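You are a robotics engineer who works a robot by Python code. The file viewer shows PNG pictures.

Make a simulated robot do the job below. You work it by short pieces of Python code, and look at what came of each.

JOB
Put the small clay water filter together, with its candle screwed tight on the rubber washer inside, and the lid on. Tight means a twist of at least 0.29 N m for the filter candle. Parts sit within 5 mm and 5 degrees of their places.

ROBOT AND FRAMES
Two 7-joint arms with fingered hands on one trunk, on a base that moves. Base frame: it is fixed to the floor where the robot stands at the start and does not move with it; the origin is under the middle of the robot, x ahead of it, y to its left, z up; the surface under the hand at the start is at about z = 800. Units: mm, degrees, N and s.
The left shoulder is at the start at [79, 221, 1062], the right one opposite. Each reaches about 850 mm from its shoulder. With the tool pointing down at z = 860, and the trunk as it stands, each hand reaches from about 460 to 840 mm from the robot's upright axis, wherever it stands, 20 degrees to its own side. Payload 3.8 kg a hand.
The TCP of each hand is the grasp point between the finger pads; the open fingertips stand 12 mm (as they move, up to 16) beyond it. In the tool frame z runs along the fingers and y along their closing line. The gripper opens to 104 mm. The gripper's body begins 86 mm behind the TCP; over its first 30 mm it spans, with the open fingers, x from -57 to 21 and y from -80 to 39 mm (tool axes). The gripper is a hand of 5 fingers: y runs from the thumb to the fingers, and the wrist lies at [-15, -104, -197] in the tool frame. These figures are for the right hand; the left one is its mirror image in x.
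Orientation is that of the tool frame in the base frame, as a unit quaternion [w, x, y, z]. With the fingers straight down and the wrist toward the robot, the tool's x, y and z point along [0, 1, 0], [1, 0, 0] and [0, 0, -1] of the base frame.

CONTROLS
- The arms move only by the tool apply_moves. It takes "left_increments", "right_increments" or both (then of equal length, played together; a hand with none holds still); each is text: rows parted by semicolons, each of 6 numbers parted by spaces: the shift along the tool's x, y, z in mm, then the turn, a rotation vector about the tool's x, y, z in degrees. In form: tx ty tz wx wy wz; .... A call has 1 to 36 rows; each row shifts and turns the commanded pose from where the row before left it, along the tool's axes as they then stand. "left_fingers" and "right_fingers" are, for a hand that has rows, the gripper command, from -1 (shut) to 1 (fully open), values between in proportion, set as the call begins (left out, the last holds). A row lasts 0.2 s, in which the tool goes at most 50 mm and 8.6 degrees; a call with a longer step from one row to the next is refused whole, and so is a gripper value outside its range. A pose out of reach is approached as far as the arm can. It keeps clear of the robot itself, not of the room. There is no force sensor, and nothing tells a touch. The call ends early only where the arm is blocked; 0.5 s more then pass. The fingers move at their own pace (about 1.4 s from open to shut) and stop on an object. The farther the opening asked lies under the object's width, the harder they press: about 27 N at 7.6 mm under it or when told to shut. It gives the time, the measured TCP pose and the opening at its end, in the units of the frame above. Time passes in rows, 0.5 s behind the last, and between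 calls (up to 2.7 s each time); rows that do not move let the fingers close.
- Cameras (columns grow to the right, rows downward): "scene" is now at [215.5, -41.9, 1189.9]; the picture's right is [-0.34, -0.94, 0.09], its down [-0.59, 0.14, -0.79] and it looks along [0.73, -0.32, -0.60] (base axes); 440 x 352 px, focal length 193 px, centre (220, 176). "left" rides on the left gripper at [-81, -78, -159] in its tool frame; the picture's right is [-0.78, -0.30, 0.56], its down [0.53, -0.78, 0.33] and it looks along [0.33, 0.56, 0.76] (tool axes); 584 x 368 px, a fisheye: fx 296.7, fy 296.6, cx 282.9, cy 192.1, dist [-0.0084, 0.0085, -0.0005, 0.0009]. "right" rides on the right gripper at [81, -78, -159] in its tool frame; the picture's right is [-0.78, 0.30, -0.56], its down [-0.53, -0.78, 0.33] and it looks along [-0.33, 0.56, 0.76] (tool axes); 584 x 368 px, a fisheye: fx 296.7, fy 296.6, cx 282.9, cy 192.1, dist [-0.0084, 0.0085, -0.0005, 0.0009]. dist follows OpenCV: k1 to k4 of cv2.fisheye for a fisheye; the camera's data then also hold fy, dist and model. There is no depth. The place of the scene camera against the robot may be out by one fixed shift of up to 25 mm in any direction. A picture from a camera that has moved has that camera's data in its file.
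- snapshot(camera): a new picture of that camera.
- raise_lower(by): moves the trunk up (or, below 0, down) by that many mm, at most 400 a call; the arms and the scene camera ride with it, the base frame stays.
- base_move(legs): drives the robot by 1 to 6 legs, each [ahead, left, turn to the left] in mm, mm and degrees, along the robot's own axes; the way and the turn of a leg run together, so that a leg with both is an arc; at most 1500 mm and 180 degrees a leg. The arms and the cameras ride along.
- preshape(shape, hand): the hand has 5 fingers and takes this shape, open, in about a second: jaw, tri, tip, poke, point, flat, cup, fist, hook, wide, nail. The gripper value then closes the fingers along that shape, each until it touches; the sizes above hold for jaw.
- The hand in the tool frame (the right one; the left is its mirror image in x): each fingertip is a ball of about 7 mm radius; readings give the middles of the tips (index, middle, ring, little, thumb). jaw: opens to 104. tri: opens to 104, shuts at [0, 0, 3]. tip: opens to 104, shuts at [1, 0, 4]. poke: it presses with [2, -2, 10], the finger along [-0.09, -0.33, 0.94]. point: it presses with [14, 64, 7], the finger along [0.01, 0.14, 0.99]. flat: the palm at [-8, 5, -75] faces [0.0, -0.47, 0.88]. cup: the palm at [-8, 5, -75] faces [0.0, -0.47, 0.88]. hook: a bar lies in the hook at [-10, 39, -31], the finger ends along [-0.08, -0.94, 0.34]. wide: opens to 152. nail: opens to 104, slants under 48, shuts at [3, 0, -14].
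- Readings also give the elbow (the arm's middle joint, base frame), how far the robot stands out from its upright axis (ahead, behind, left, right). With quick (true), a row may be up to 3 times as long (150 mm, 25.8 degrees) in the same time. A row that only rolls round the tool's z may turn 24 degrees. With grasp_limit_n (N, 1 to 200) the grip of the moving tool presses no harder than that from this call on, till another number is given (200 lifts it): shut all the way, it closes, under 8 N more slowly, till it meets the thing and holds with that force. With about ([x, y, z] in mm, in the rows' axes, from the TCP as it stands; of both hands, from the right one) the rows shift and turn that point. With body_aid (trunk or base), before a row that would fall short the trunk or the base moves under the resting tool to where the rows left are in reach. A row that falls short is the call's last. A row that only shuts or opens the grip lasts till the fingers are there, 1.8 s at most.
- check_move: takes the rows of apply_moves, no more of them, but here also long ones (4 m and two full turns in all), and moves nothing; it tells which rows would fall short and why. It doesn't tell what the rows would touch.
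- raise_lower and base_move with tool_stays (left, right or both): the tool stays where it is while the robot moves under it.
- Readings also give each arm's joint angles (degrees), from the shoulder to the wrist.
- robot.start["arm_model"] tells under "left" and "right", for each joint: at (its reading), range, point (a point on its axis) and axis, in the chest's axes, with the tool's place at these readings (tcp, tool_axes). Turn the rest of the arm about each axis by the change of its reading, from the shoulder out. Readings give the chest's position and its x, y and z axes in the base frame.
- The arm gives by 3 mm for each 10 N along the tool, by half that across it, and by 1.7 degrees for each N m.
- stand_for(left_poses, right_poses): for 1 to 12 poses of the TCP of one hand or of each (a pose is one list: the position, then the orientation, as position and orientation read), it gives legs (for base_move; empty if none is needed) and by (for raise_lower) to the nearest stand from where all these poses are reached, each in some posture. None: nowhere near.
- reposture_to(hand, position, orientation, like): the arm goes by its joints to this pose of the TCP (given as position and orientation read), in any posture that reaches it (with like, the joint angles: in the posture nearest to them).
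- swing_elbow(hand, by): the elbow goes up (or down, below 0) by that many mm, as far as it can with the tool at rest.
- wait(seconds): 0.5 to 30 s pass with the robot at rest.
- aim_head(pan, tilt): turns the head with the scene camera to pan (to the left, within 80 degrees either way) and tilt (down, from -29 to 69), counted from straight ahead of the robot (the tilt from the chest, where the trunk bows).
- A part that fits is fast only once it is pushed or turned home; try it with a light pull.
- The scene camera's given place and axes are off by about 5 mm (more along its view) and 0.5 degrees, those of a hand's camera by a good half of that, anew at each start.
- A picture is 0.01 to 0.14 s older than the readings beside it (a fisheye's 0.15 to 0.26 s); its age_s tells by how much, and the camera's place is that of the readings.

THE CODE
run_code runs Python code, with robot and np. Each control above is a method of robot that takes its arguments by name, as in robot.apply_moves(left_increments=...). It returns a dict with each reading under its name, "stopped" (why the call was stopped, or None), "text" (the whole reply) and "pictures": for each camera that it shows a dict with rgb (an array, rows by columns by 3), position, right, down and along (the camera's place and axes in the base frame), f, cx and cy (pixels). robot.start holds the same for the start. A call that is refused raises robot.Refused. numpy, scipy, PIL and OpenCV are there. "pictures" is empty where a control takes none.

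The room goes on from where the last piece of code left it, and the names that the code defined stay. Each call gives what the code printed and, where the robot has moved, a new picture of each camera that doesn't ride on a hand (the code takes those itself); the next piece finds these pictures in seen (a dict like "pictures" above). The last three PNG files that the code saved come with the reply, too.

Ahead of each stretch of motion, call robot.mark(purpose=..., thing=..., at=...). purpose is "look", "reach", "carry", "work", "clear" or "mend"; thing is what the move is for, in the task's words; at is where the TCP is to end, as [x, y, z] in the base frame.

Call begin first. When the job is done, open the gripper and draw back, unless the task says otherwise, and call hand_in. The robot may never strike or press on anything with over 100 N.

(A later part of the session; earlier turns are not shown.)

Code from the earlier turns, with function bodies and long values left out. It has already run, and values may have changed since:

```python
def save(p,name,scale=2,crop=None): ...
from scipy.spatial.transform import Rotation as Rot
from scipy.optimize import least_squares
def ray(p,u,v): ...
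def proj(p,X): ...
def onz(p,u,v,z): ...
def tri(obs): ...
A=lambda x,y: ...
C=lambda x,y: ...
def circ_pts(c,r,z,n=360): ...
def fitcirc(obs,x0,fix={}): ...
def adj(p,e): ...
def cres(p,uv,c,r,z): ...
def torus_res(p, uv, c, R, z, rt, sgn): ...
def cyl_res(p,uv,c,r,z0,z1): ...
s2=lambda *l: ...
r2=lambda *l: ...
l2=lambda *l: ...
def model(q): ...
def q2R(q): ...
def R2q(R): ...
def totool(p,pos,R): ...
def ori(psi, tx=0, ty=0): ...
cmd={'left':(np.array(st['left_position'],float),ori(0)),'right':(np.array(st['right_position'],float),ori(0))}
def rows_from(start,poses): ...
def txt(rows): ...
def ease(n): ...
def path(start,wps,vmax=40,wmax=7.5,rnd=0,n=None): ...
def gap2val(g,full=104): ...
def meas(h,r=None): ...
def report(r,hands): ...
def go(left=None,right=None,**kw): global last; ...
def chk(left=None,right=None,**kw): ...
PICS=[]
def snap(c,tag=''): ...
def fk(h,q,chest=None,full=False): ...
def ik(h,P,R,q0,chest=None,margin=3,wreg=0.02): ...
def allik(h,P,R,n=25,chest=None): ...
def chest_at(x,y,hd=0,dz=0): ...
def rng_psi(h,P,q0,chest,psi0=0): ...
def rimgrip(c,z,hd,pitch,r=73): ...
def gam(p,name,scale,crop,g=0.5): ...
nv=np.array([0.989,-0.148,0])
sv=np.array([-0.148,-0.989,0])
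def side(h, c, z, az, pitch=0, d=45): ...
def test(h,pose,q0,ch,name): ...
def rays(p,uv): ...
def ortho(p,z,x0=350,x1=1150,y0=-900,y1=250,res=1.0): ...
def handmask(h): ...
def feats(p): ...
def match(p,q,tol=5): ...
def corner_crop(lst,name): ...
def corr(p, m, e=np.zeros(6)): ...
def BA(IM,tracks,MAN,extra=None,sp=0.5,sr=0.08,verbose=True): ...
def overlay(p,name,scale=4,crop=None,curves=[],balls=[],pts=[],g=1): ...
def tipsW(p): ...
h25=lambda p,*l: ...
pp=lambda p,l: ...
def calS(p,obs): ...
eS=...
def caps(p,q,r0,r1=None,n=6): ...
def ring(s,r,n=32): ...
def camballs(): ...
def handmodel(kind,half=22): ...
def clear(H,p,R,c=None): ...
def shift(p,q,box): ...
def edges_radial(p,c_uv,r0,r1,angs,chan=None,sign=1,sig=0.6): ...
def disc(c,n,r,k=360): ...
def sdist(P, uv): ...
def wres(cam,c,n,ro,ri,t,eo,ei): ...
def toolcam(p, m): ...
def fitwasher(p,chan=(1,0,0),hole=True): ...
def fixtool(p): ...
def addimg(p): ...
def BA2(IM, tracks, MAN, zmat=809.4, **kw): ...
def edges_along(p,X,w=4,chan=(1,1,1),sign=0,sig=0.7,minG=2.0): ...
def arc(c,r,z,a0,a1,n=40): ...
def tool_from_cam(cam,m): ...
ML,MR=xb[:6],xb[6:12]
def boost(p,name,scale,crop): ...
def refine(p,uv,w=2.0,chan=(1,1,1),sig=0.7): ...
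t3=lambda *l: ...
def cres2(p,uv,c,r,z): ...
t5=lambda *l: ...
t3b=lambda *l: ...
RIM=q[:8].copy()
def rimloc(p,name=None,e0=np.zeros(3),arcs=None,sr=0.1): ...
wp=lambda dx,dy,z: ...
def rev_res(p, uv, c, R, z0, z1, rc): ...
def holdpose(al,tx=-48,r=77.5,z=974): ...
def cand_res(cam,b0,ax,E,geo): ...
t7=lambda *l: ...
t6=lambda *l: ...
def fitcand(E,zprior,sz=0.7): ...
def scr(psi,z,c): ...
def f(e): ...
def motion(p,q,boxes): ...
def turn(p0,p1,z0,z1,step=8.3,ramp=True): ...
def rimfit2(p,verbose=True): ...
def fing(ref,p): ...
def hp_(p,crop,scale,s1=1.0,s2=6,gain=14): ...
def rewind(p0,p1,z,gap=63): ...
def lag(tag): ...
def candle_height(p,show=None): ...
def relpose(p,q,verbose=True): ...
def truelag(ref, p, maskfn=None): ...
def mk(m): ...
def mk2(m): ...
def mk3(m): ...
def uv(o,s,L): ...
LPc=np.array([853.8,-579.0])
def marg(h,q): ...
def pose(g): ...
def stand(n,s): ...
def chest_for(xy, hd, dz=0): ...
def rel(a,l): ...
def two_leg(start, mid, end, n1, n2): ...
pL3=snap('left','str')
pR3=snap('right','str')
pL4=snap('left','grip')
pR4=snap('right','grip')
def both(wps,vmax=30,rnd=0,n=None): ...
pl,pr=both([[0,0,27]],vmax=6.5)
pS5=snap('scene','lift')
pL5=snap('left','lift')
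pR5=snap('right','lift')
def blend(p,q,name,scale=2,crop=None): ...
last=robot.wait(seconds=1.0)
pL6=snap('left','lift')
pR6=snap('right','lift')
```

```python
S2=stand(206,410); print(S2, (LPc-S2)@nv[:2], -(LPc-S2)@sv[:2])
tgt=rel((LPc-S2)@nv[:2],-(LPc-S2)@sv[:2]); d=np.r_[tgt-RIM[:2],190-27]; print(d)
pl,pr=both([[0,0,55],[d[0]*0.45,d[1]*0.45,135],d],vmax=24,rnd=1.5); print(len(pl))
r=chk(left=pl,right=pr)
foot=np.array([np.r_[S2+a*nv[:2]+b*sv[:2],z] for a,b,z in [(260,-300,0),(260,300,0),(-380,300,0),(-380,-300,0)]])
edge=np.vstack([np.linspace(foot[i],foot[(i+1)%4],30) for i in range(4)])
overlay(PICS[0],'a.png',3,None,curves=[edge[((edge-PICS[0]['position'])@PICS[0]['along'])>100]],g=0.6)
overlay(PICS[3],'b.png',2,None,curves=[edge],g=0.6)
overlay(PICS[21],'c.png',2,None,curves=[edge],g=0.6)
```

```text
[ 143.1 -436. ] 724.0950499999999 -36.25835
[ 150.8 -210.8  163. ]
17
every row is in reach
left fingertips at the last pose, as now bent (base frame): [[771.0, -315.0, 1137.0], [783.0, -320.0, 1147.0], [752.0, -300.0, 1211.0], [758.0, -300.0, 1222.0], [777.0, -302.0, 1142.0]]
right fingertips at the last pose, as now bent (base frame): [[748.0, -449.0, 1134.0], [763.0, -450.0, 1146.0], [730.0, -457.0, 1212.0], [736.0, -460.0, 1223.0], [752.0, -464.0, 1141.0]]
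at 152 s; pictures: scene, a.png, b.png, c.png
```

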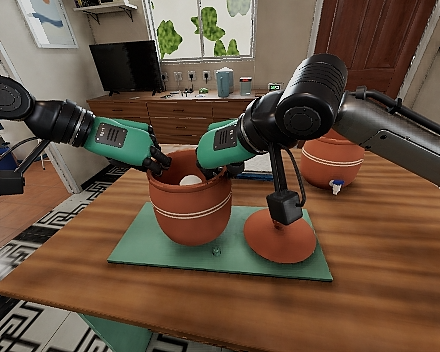

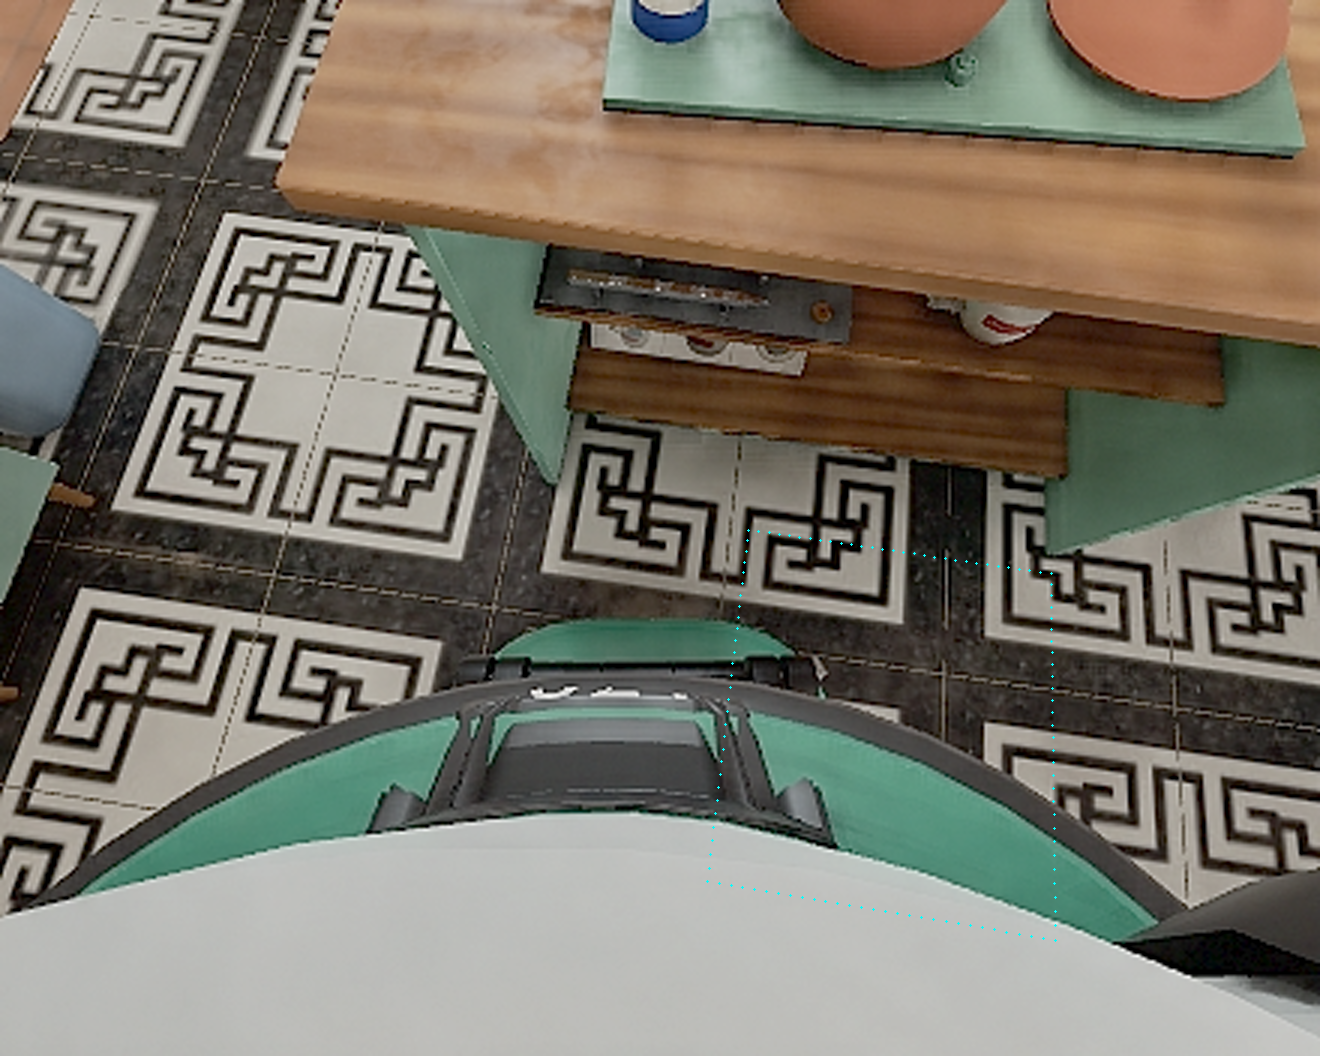

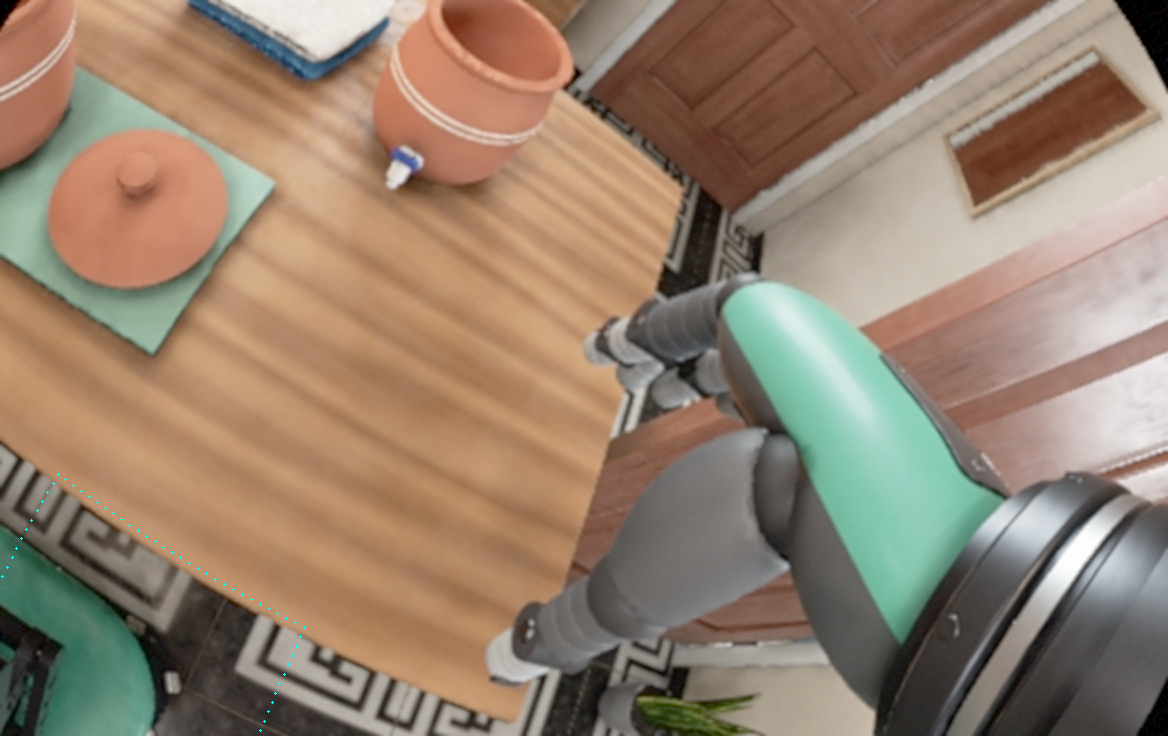

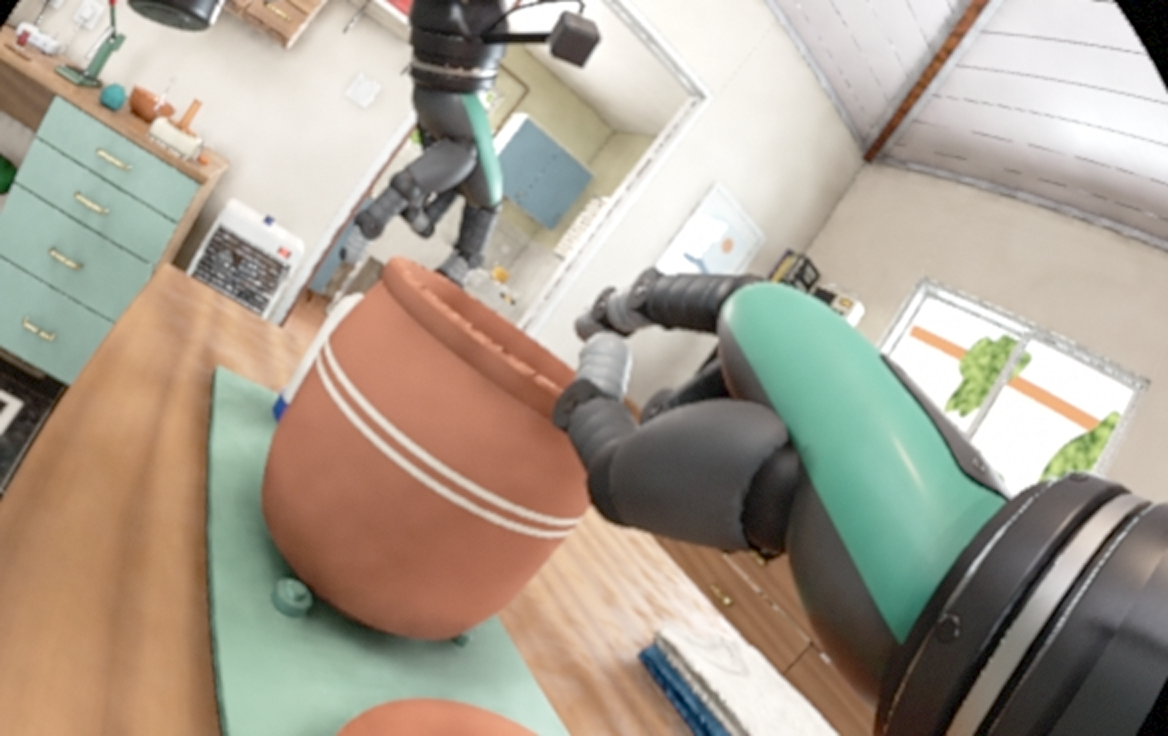

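```python
W=[onz(PICS[3],u,v,0) for u,v in [(335,320),(305,220),(315,355)]]
print([(round(float(w[:2]@nv[:2])),round(float(w[:2]@sv[:2]))) for w in W])
if min(w[:2]@sv[:2] for w in W)>1000:
    r=go(left=pl,right=pr)
    pL7=snap('left'); pR7=snap('right')
    print(shift(pL6,pL7,(330,70,400,230)),shift(pR6,pR7,(185,80,240,230)))
    save(pL7,'l.png',2); save(pR7,'r.png',2); print(last['stands out'])
```

```text
[(809, 1647), (1270, 1253), (578, 1573)]
t 156.2 stopped None chest [97.1, -244.4, 1071.2] base [53.5, -237.7, -8.5]
left [ 775.2 -308.4 1142.9] err [ 0.6 -3.9 -0.1] rot err(base) [0.48, 0.18, -0.49] gap 0.0 
  tips [[-6.6, 8.4, 3.9], [8.1, 10.2, 3.0], [24.8, -3.5, -65.9], [37.0, -5.8, -71.2], [-0.5, -6.0, 2.7]] 
  q [131.6, 18.9, -96.1, 50.7, 123.7, -58.8, -72.6] elbow [431.4, -4.4, 1192.0]
right [ 754.5 -458.7 1146. ] err [ 1.6 -3.3  1. ] rot err(base) [0.36, 0.34, 0.2] gap 0.0 
  tips [[10.6, 5.9, 3.6], [-9.1, 7.6, 5.5], [-24.7, -4.4, -66.5], [-36.8, -5.7, -70.2], [1.3, -7.7, 2.6]] 
  q [110.4, 21.0, -47.1, 52.5, 84.0, -79.8, -74.1] elbow [361.0, -590.2, 1115.2]
([1.46, 1.05], 0.969) ([-1.11, -1.39], 0.9)
[745.0, 382.0, 363.0, 383.0]
at 156 s; pictures: scene, l.png, r.png
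```

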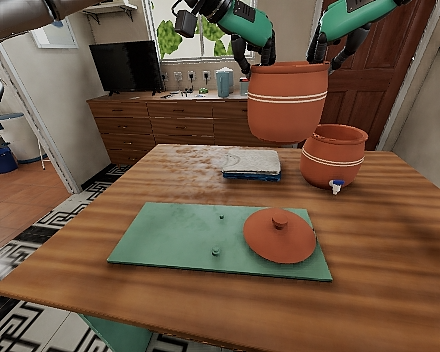

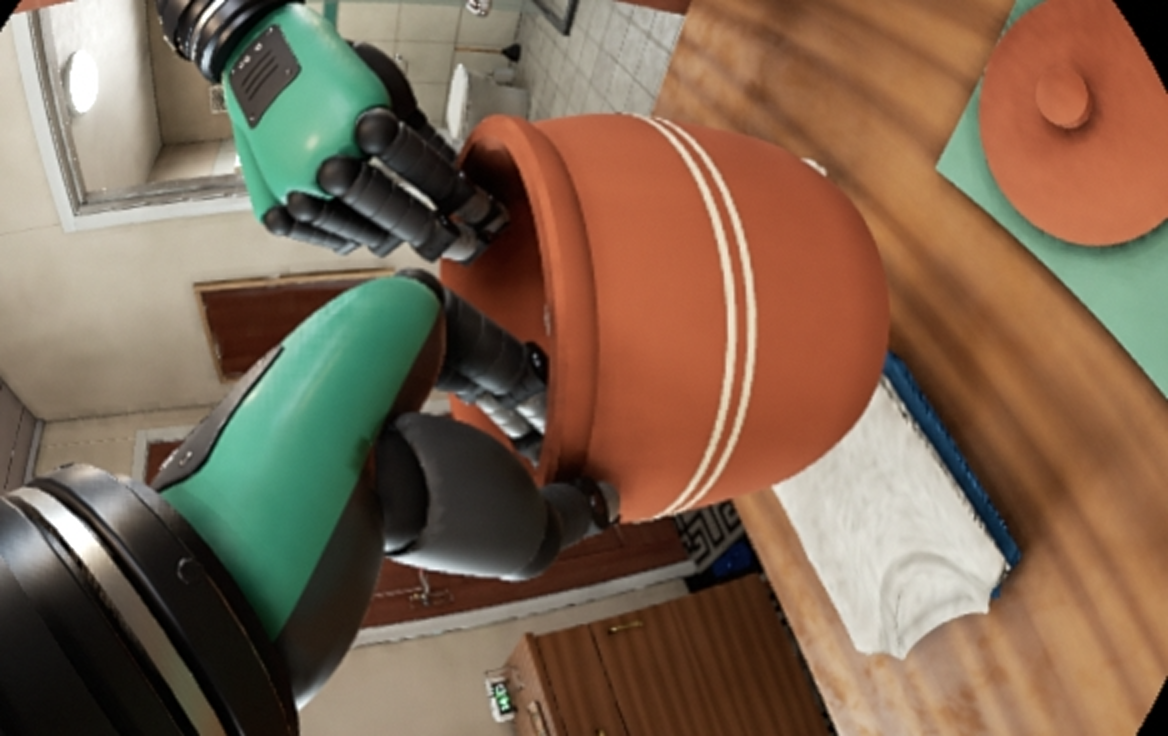

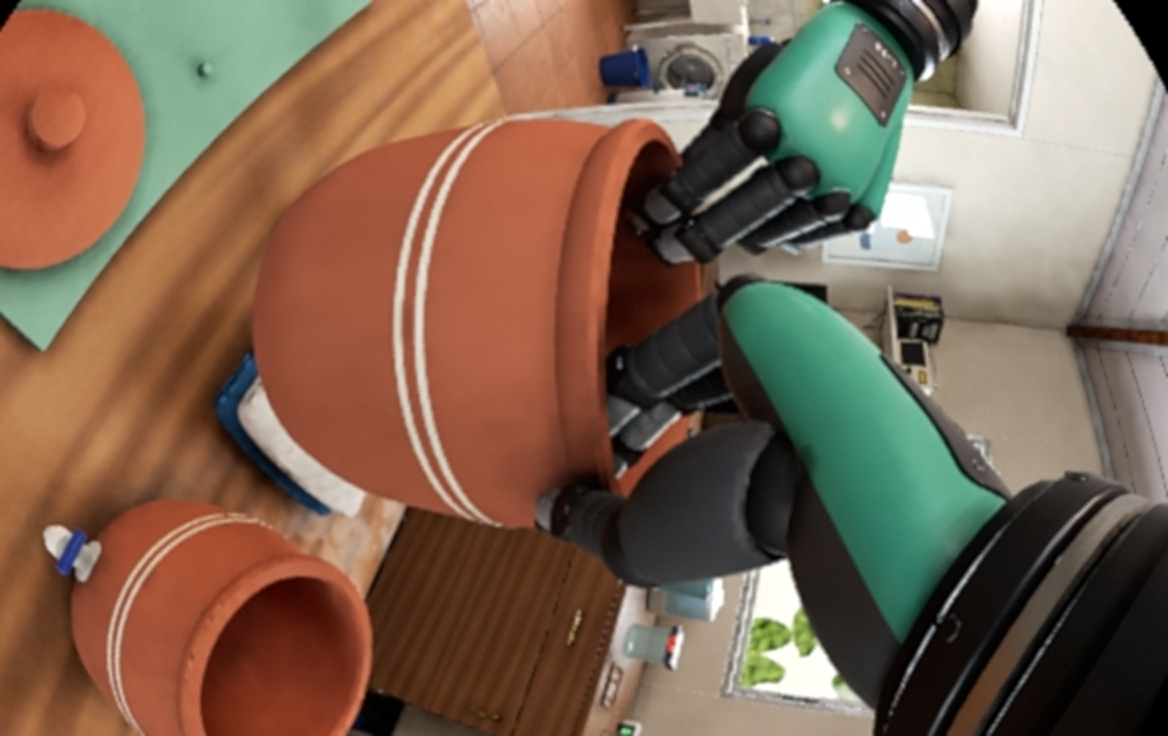

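```python
last=robot.wait(seconds=0.5); report(last,['left','right'])
pS8=snap('scene','hi'); pL8=snap('left','hi'); pR8=snap('right','hi')
print(shift(pL6,pL8,(330,70,400,230)),shift(pR6,pR8,(185,80,240,230)))
cu=(meas('left')[0]+meas('right')[0])/2; print(cu)
zb=cu[2]-954.6+810
overlay(adj(pS8,eS),'a.png',8,(235,50,380,195),curves=[circ_pts(cu,60,zb,60),circ_pts(cu,81.5,zb+162,60),circ_pts(LPc,66,970,60),circ_pts(LPc,77.6,969,60)],g=0.6)
overlay(corr(pR8,MR),'b.png',7,(15,235,200,368),curves=[circ_pts(LPc,66,970,60),circ_pts(LPc,77.6,969,60)],g=0.7)
```

```text
t 156.7 stopped None chest [97.0, -244.3, 1071.2] base [53.5, -237.7, -8.5]
left [ 775.5 -308.2 1143.2] err [ 0.9 -3.7  0.2] rot err(base) [0.33, 0.2, -0.42] gap 0.0 
  tips [[-6.6, 8.4, 3.9], [8.1, 10.2, 3.0], [24.8, -3.5, -65.9], [37.0, -5.8, -71.2], [-0.5, -6.0, 2.7]] 
  q [131.6, 19.0, -96.1, 50.8, 123.7, -58.7, -72.6] elbow [432.8, -2.8, 1191.5]
right [ 754.4 -458.8 1145.9] err [ 1.5 -3.4  0.9] rot err(base) [0.25, 0.35, 0.16] gap 0.0 
  tips [[7.8, 7.2, 4.1], [-9.0, 8.1, 4.4], [-24.7, -4.4, -66.5], [-36.8, -5.7, -70.2], [0.2, -8.2, 3.0]] 
  q [110.3, 21.1, -47.1, 52.6, 83.9, -79.8, -74.0] elbow [362.8, -591.7, 1110.0]
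([1.05, 1.61], 0.967) ([-0.47, -1.7], 0.892)
[ 765.  -383.5 1144.6]
at 157 s; pictures: scene, a.png, b.png
```

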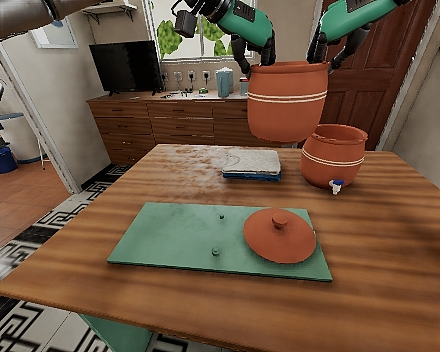

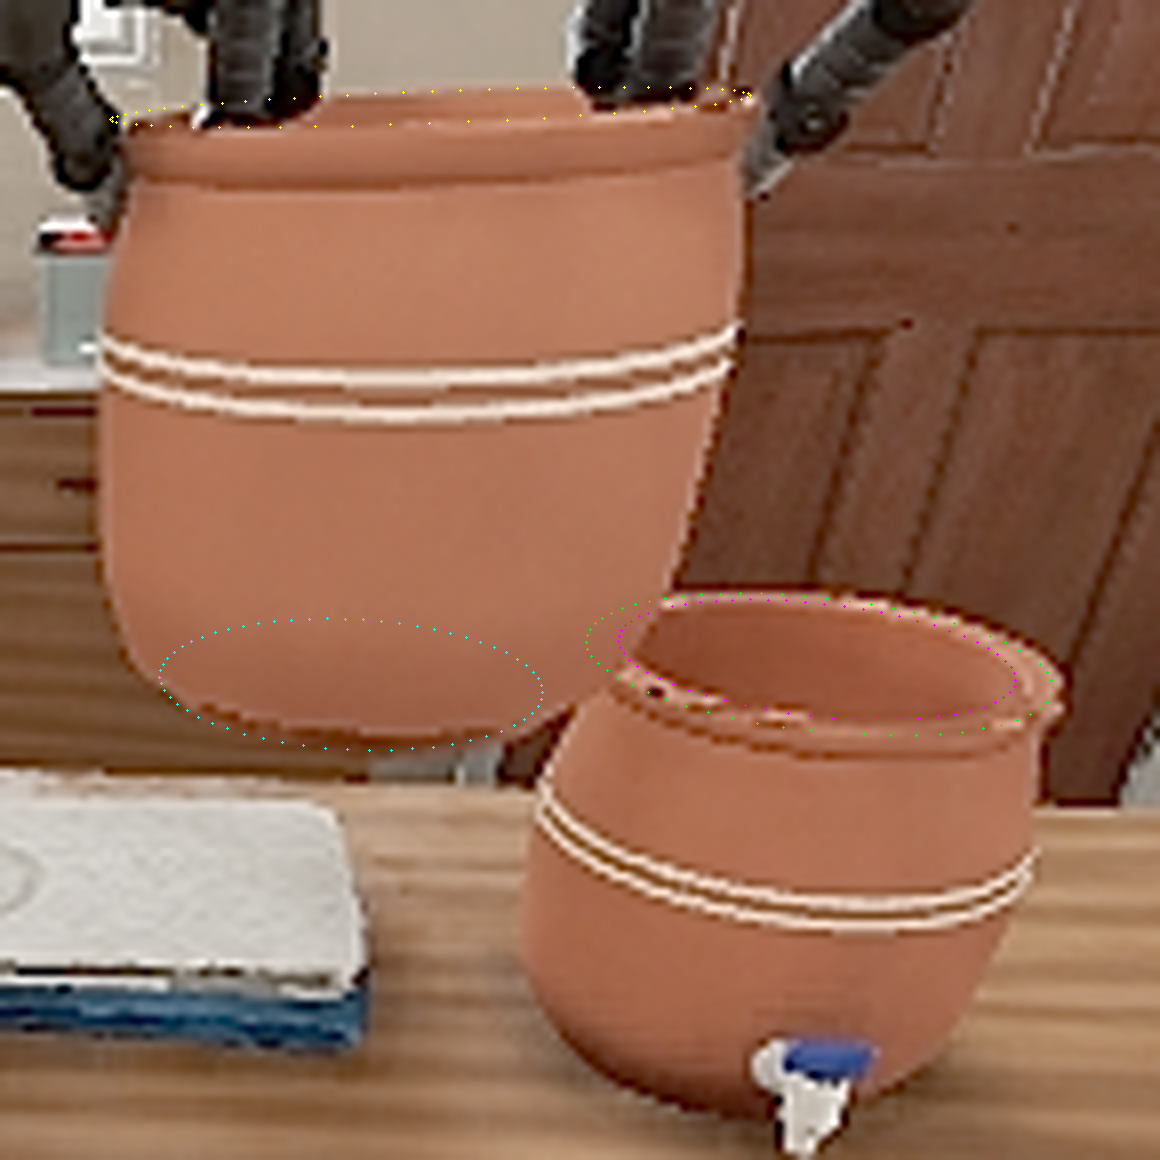

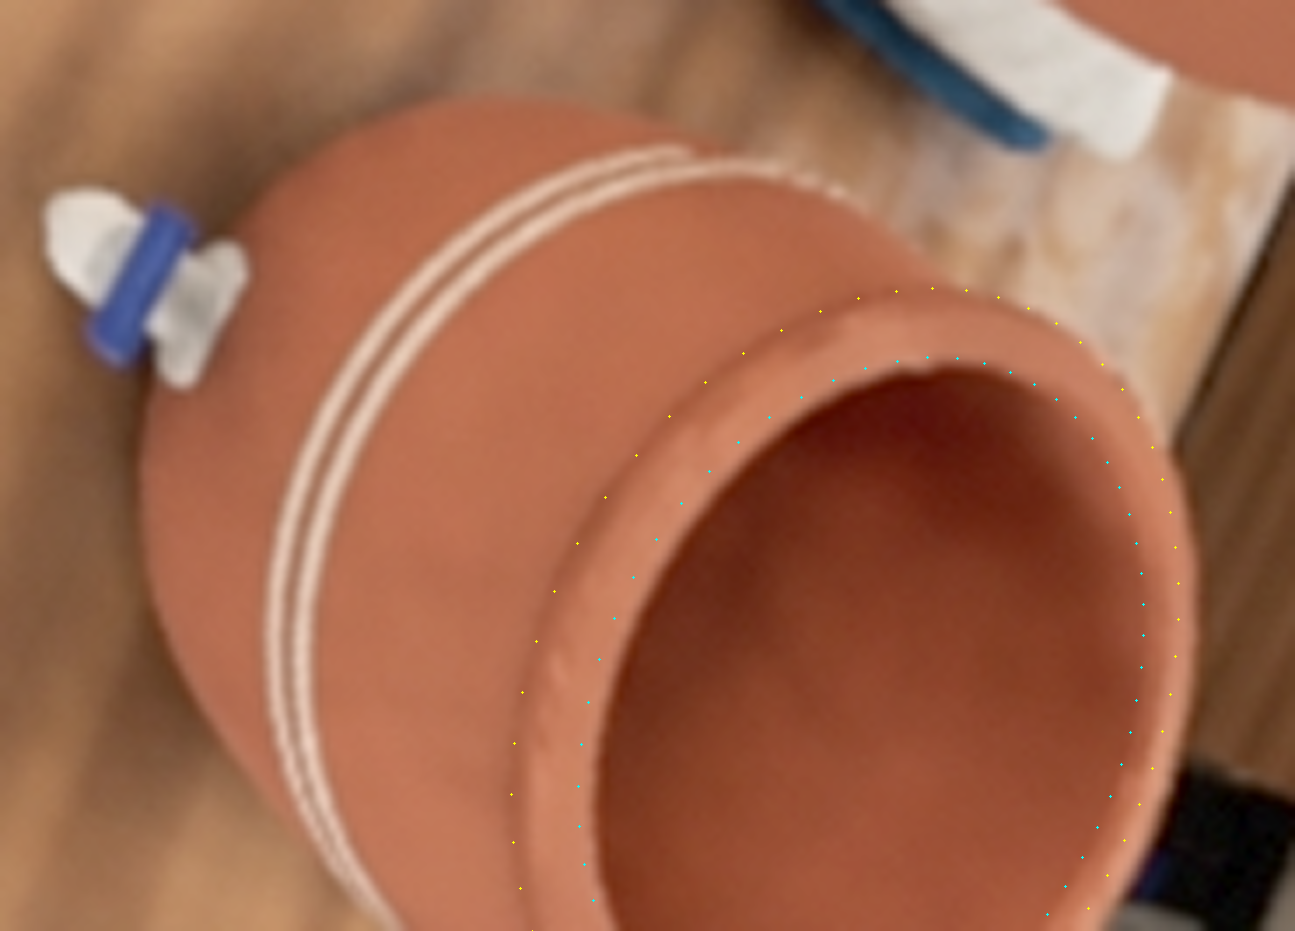

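```python
rel_cmd={h:(cmd[h][0].copy(),cmd[h][1].copy()) for h in cmd}; base_before=last['robot x, y, heading']
r=robot.base_move(legs=[[116,-180,0]]); last=r; print(r['text'])
```

```text
clock: 159.1
left_position: [867.8, -501.9, 1144.1]
left_orientation: [0.024, 0.937, -0.074, 0.339]
left_finger_gap: 0.0
left_shape: tri
left_fingertips: [[-6.6, 8.4, 3.9], [8.1, 10.2, 3.0], [24.8, -3.5, -65.9], [37.0, -5.8, -71.2], [-0.5, -6.0, 2.7]]
left_joint angles: [131.6, 18.8, -96.1, 50.5, 123.7, -58.8, -72.8]
left_elbow: [519.8, -200.3, 1188.2]
right_position: [845.3, -651.7, 1145.0]
right_orientation: [0.338, 0.069, 0.938, -0.023]
right_finger_gap: 0.0
right_shape: tri
right_fingertips: [[7.8, 7.2, 4.1], [-9.0, 8.1, 4.4], [-24.7, -4.4, -66.5], [-36.8, -5.7, -70.2], [0.2, -8.2, 3.0]]
right_joint angles: [110.4, 21.0, -47.1, 52.5, 83.9, -79.8, -74.0]
right_elbow: [458.0, -786.2, 1115.0]
trunk travel left (down, up): [-150.0, 306.0]
robot x, y, heading: [144.9, -435.2, -9.0]
stands out: [745.0, 390.0, 357.0, 382.0]
chest position: [187.5, -438.9, 1071.0]
chest axes: [[0.9589, -0.1449, -0.2441], [0.1493, 0.9888, -0.0004], [0.2414, -0.0361, 0.9697]]
head pan, tilt: [12.0, 17.9]
at 159 s; pictures: scene
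```

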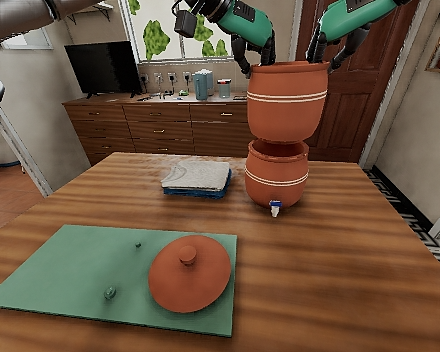

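```python
last=robot.wait(seconds=0.5)
for h in cmd: cmd[h]=meas(h)
report(last,['left','right'])
pS9=snap('scene','ov'); pL9=snap('left','ov'); pR9=snap('right','ov')
cu=(meas('left')[0]+meas('right')[0])/2; print(cu); zb=cu[2]-954.6+810
cv=[circ_pts(cu,61,zb,60),circ_pts(cu,81.5,zb+162,90),circ_pts(LPc,66,970,60),circ_pts(LPc,77.6,969,90)]
overlay(adj(pS9,eS),'a.png',7,(225,50,345,220),curves=cv,g=0.6)
overlay(corr(pL9,ML),'b.png',4,(210,30,560,290),curves=cv,g=0.7)
overlay(corr(pR9,MR),'c.png',4,(20,30,370,290),curves=cv,g=0.7)
```

```text
t 159.6 stopped None chest [187.7, -439.2, 1071.0] base [144.8, -435.1, -9.0]
left [ 868.1 -502.4 1143.8] err [0. 0. 0.] rot err(base) [0.0, 0.0, 0.0] gap 0.0 
  tips [[-6.6, 8.4, 3.9], [8.1, 10.2, 3.0], [24.8, -3.5, -65.9], [37.0, -5.8, -71.2], [-0.5, -6.0, 2.7]] 
  q [131.6, 18.8, -96.1, 50.5, 123.7, -58.8, -72.8] elbow [519.8, -200.3, 1188.2]
right [ 845.6 -652.2 1144.6] err [0. 0. 0.] rot err(base) [0.0, 0.0, 0.0] gap 0.0 
  tips [[7.8, 7.2, 4.1], [-9.0, 8.1, 4.4], [-24.7, -4.4, -66.5], [-36.8, -5.7, -70.2], [0.2, -8.2, 3.0]] 
  q [110.4, 21.0, -47.2, 52.5, 83.9, -79.8, -74.0] elbow [458.0, -786.2, 1115.0]
[ 856.9 -577.3 1144.2]
at 160 s; pictures: scene, a.png, b.png, c.png
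```

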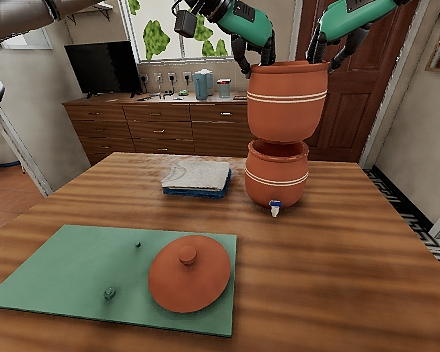

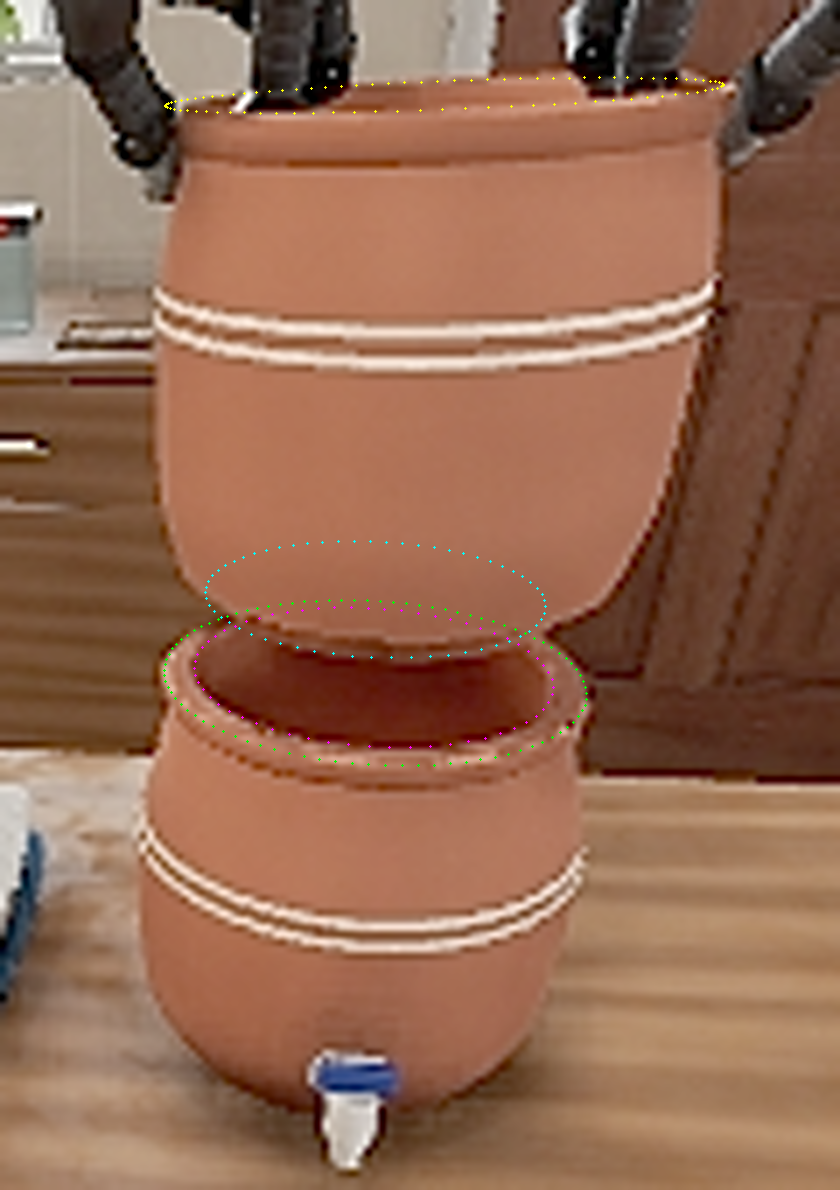

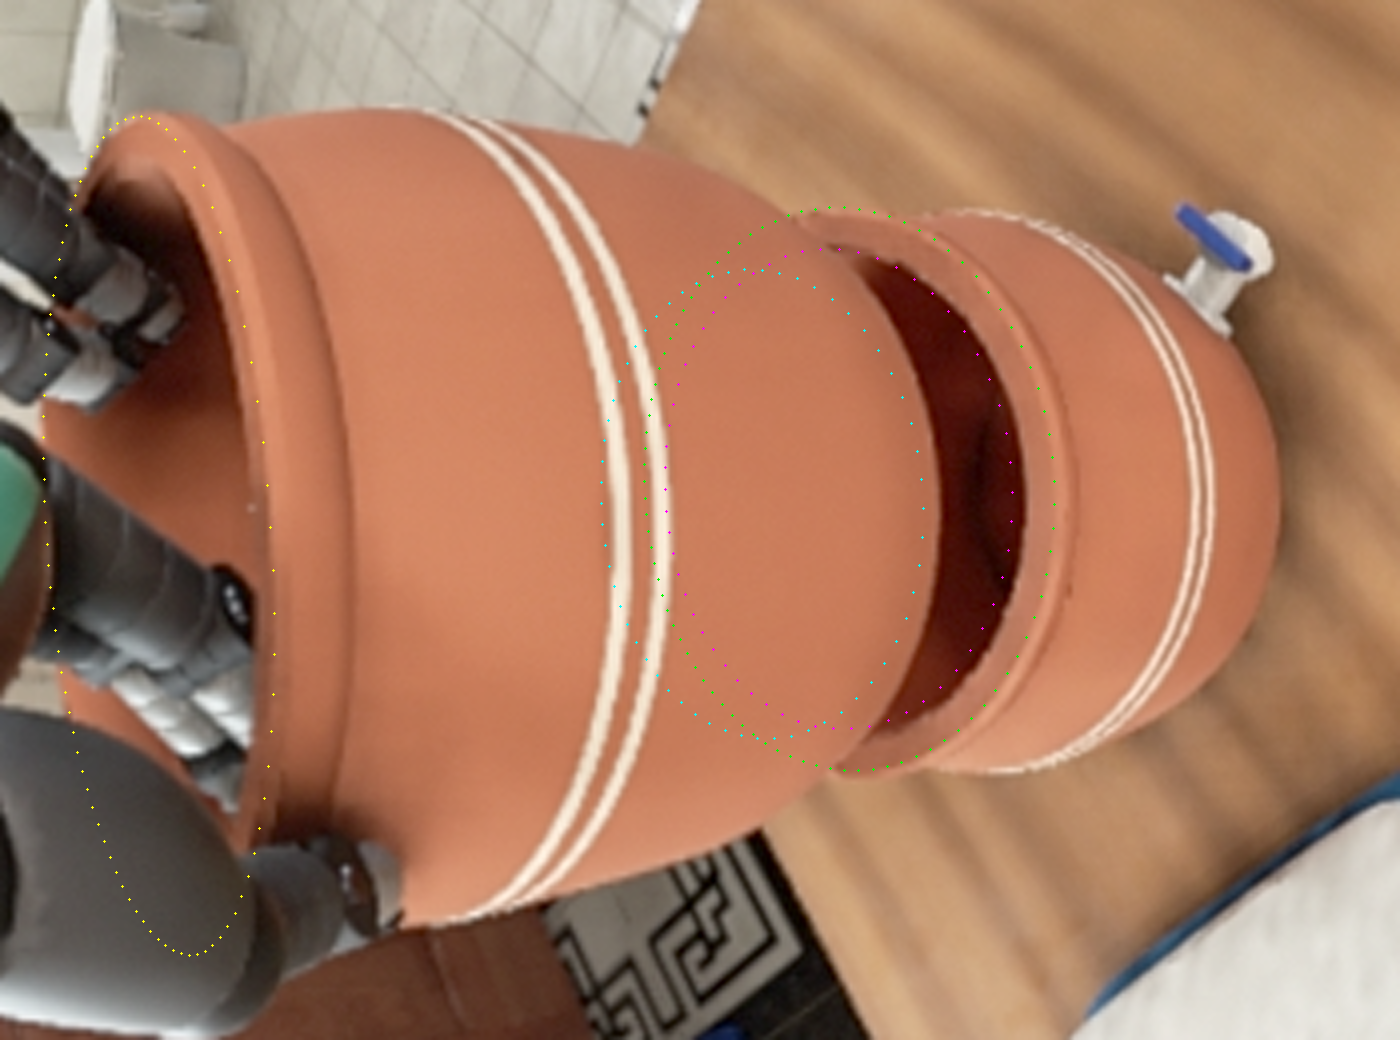

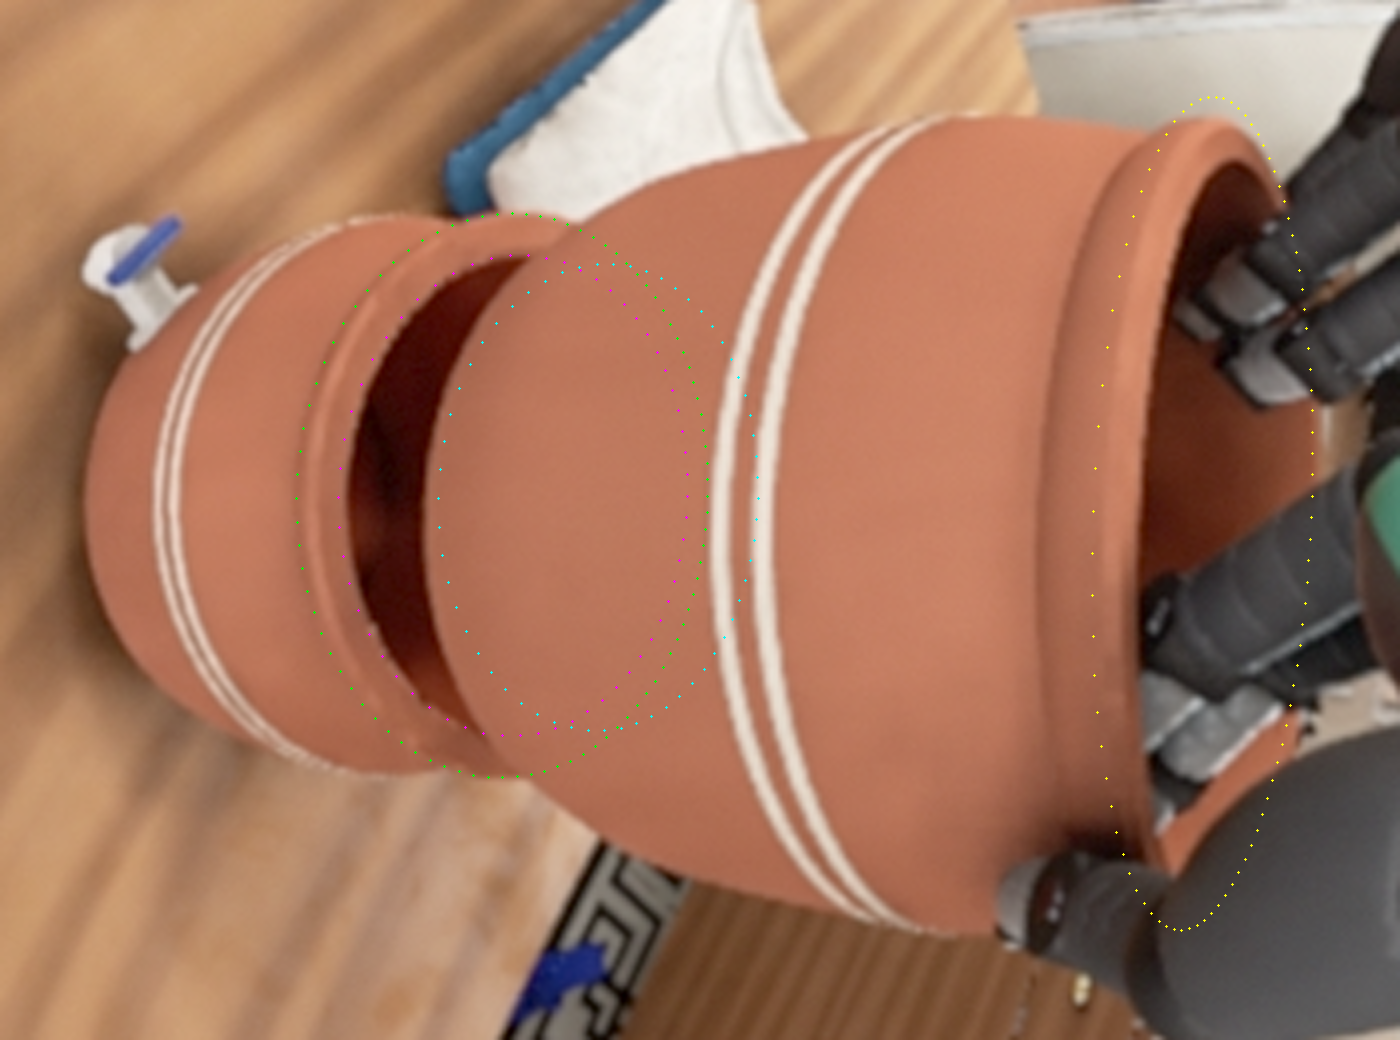

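```python
from scipy.ndimage import gaussian_filter, map_coordinates
def cfit(P):
    A=np.c_[2*P[:,0],2*P[:,1],np.ones(len(P))]; 
    w=np.ones(len(P),bool)
    for _ in range(4):
        s=np.linalg.lstsq(A[w],(P[w,:2]**2).sum(1),rcond=None)[0]; r_=np.sqrt(s[2]+s[0]**2+s[1]**2); e=np.hypot(*(P[:,:2]-s[:2]).T)-r_
        w=np.abs(e)<max(2.5*e[w].std(),0.3)
    return s[:2],r_,e[w].std(),w.sum()
def radial_edges(p,c,z,a0,a1,r0,r1,sign,chan=(1,0,0),n=60,minG=3,ridge=False):
    g=gaussian_filter(p['rgb'].astype(float)@np.array(chan,float),0.6); out=[]; rr=np.arange(r0,r1,0.1)
    for a in np.radians(np.linspace(a0,a1,n)):
        X=np.c_[c[0]+rr*np.cos(a),c[1]+rr*np.sin(a),np.full(len(rr),z)]; Q=proj(p,X); v=map_coordinates(g,[Q[:,1]-.5,Q[:,0]-.5],order=3)
        d=v if ridge else sign*np.gradient(v)*10; k=d.argmax()
        if 2<k<len(rr)-3 and d[k]>minG: out.append(X[k])
    return np.array(out)
def offs(pl_,pr_,cu,zs,span=62):
    res=[]
    for p,M in ((pl_,ML),(pr_,MR)):
        q=corr(p,M); v=q['position'][:2]-LPc; az=np.degrees(np.arctan2(v[1],v[0])); t=np.array([-v[1],v[0]])/np.linalg.norm(v)
        lo=radial_edges(q,LPc,970,az-span-8,az+span+8,59,74,+1); hi=radial_edges(q,cu,zs,az-span,az+span,62,80,-1)
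        a=cfit(lo); b=cfit(hi); print(np.round(a[0],1),np.round(a[1:],2),'| upper',np.round(b[0],1),np.round(b[1:],2))
        # bearings
        ba=np.arctan2(*(a[0]-q['position'][:2])[::-1]); bb=np.arctan2(*(b[0]-q['position'][:2])[::-1])
        res.append((t,(a[0]-LPc)@t,(b[0]-LPc)@t))
    T=np.array([r_[0] for r_ in res]); lo=LPc+np.linalg.solve(T,[r_[1] for r_ in res]); hi=LPc+np.linalg.solve(T,[r_[2] for r_ in res])
    print('lower',lo,'upper',hi,'upper-lower',hi-lo); return lo,hi
lo,hi=offs(pL9,pR9,cu,1011)
```

```text
[ 852.7 -575. ] [66.2  0.2 54. ] | upper [ 857.5 -579.4] [75.9  0.1 49. ]
[ 856.4 -577.3] [66.7  0.2 54. ] | upper [ 862.5 -579.1] [77.3  0.1 48. ]
lower [ 855.2 -578.2] upper [ 859.2 -581.6] upper-lower [ 4.  -3.4]
at 160 s; pictures: none, as the robot has not moved
```

```python
def bands(pl_,pr_,c0,z,r0,r1,span):
    res=[]
    for p,M in ((pl_,ML),(pr_,MR)):
        q=corr(p,M); v=q['position'][:2]-LPc; az=np.degrees(np.arctan2(v[1],v[0])); t=np.array([-v[1],v[0]])/np.linalg.norm(v)
        g=gaussian_filter(q['rgb'][:,:,2].astype(float),0.5); out=[]; zz=np.arange(z-16,z+16,0.2)
        for a in np.radians(np.linspace(az-span,az+span,50)):
            X=np.c_[np.full(len(zz),c0[0]+r0*np.cos(a)),np.full(len(zz),c0[1]+r0*np.sin(a)),zz]; Q=proj(q,X); v_=map_coordinates(g,[Q[:,1]-.5,Q[:,0]-.5],order=3)
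            w=np.clip(v_-(np.median(v_)+0.35*(v_.max()-np.median(v_))),0,None); u=(Q*w[:,None]).sum(0)/w.sum(); out.append(u)
        res.append((q,np.array(out)))
    return res
def fit3(obs,x0,tilt=True):
    def f(x):
        Rr=Rot.from_rotvec(np.radians([x[4],x[5],0])).as_matrix() if tilt else np.eye(3); C=circ_pts((0,0),x[3],0,720)@Rr.T+x[:3]
        return np.concatenate([sdist(proj(q,C),u) for q,u in obs]+[[0.01*(x[3]-x0[3]),0.001*x[4],0.001*x[5]]])
    s=least_squares(f,np.r_[x0,0,0],loss='soft_l1',f_scale=0.3,x_scale=[1,1,1,1,.5,.5]); return np.round(s.x,1),round(float(np.sqrt(np.mean(s.fun**2))),2)
# find band heights on the mat pictures first
for z in (895,905,915):
    print(z,fit3(bands(pL3,pR3,RIM[:2],z,85,0,55),[*RIM[:2],z,85]))
```

```text
895 (array([ 619.5, -191.5,  902.9,  101.2,    0.1,    3.8]), 4.32)
905 (array([ 619.6, -180.1,  926.7,   95.1,   -7.2,   -4. ]), 3.91)
915 (array([ 610.4, -166.6,  923.4,   85.4,   -2.3,   -1. ]), 3.78)
at 160 s; pictures: none, as the robot has not moved
```

```python
from scipy.ndimage import label as lab, grey_opening
def bandpts(p,box):
    b=p['rgb'][:,:,2].astype(float); top=b-grey_opening(b,size=(1,9)); x0,y0,x1,y1=box; A=[];B=[]
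    for y in range(y0,y1):
        row=top[y,x0:x1]; pk=[i for i in range(3,len(row)-3) if row[i]>25 and row[i]==row[max(i-2,0):i+3].max()]
        pk=[k for j,k in enumerate(pk) if j==0 or k-pk[j-1]>2]
        if len(pk)==2 and pk[1]-pk[0]<14:
            o=[]
            for k in pk:
                lo_=max(k-4,0); w=row[lo_:k+5].copy(); w=np.clip(w-0.4*row[k],0,None)
                l,nl=lab(w>0); w=w*(l==l[k-lo_]); o.append(x0+lo_+0.5+(w*np.arange(len(w))).sum()/w.sum())
            A.append((o[0],y+.5)); B.append((o[1],y+.5))
    return np.array(A),np.array(B)
def upband(pl_,pr_,c0,z0,M=None):
    a=bandpts(pl_,(320,68,385,250)); b=bandpts(pr_,(190,70,250,250))
    for i in (0,1):
        print(len(a[i]),len(b[1-i]),fit3([(corr(pl_,ML),a[i]),(corr(pr_,MR if M is None else M),b[1-i])],[*c0,z0-8*i,85]))
    return a,b
a3,b3=upband(pL3,pR3,RIM[:2],918); a9,b9=upband(pL9,pR9,cu[:2],918+190)
```

```text
182 180 (array([ 603.6, -172.1,  921.6,   86.5,   -2.1,    6.7]), 1.69)
182 180 (array([ 605.5, -172.3,  913.6,   87. ,   -2.3,    6.2]), 1.72)
179 180 (array([ 847.3, -580.7, 1108.1,   85.6,   -2.8,    5.9]), 1.57)
179 180 (array([ 849.3, -580.9, 1100.1,   86.1,   -2.9,    5.3]), 1.57)
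at 160 s; pictures: none, as the robot has not moved
```

```python
robot.mark(purpose="carry",thing="upper pot",at=[864,-500,1106])
pl,pr=both([[-3.8,2.9,-14],[-3.8,2.9,-28]],vmax=5.5,rnd=0.8)
r=go(left=pl,right=pr)
last=robot.wait(seconds=0.5); report(last,['left','right'])
pS10=snap('scene','ov'); pL10=snap('left','ov'); pR10=snap('right','ov')
print(shift(pL9,pL10,(330,70,385,230)),shift(pR9,pR10,(190,80,240,230)))
gam(pS10,'a.png',8,(230,110,335,190),0.6); gam(pL10,'b.png',5,(340,50,540,250),0.7); gam(pR10,'c.png',5,(40,50,240,250),0.7)
```

```text
t 161.7 stopped None chest [187.7, -439.2, 1071.0] base [144.8, -435.1, -9.0]
left [ 863.3 -499.  1115.1] err [-1.   0.5 -0.7] rot err(base) [-0.0, 0.0, 0.0] gap 0.0 
  tips [[-6.6, 8.4, 3.9], [8.1, 10.2, 3.0], [24.8, -3.5, -65.9], [37.0, -5.8, -71.2], [-0.5, -6.0, 2.7]] 
  q [129.8, 23.0, -96.6, 58.2, 121.4, -54.9, -70.4] elbow [521.9, -177.1, 1183.6]
right [ 840.8 -648.4 1116.7] err [-1.   0.9  0.1] rot err(base) [0.0, 0.0, 0.0] gap 0.0 
  tips [[7.8, 7.2, 4.1], [-9.0, 8.1, 4.4], [-24.7, -4.4, -66.5], [-36.8, -5.7, -70.2], [0.2, -8.2, 3.0]] 
  q [105.5, 23.9, -47.0, 59.9, 83.3, -77.9, -71.5] elbow [448.9, -802.6, 1089.7]
t 162.2 stopped None chest [187.7, -439.3, 1071.0] base [144.8, -435.1, -9.0]
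left [ 863.3 -499.2 1115. ] err [-1.   0.3 -0.8] rot err(base) [0.04, -0.0, -0.11] gap 0.0 
  tips [[-6.6, 8.4, 3.9], [8.1, 10.2, 3.0], [24.8, -3.5, -65.9], [37.0, -5.8, -71.2], [-0.5, -6.0, 2.7]] 
  q [129.8, 23.0, -96.6, 58.2, 121.4, -55.0, -70.4] elbow [521.9, -177.1, 1183.6]
right [ 841.8 -649.7 1115.6] err [-0.  -0.4 -1. ] rot err(base) [0.0, 0.0, 0.0] gap 0.0 
  tips [[7.8, 7.2, 4.1], [-9.0, 8.1, 4.4], [-24.7, -4.4, -66.5], [-36.8, -5.7, -70.2], [0.2, -8.2, 3.0]] 
  q [105.4, 23.9, -47.0, 59.8, 83.3, -77.9, -71.6] elbow [448.9, -802.6, 1089.7]
([-0.16, 0.17], 0.995) ([0.11, -0.16], 0.994)
at 162 s; pictures: scene, a.png, b.png, c.png
```

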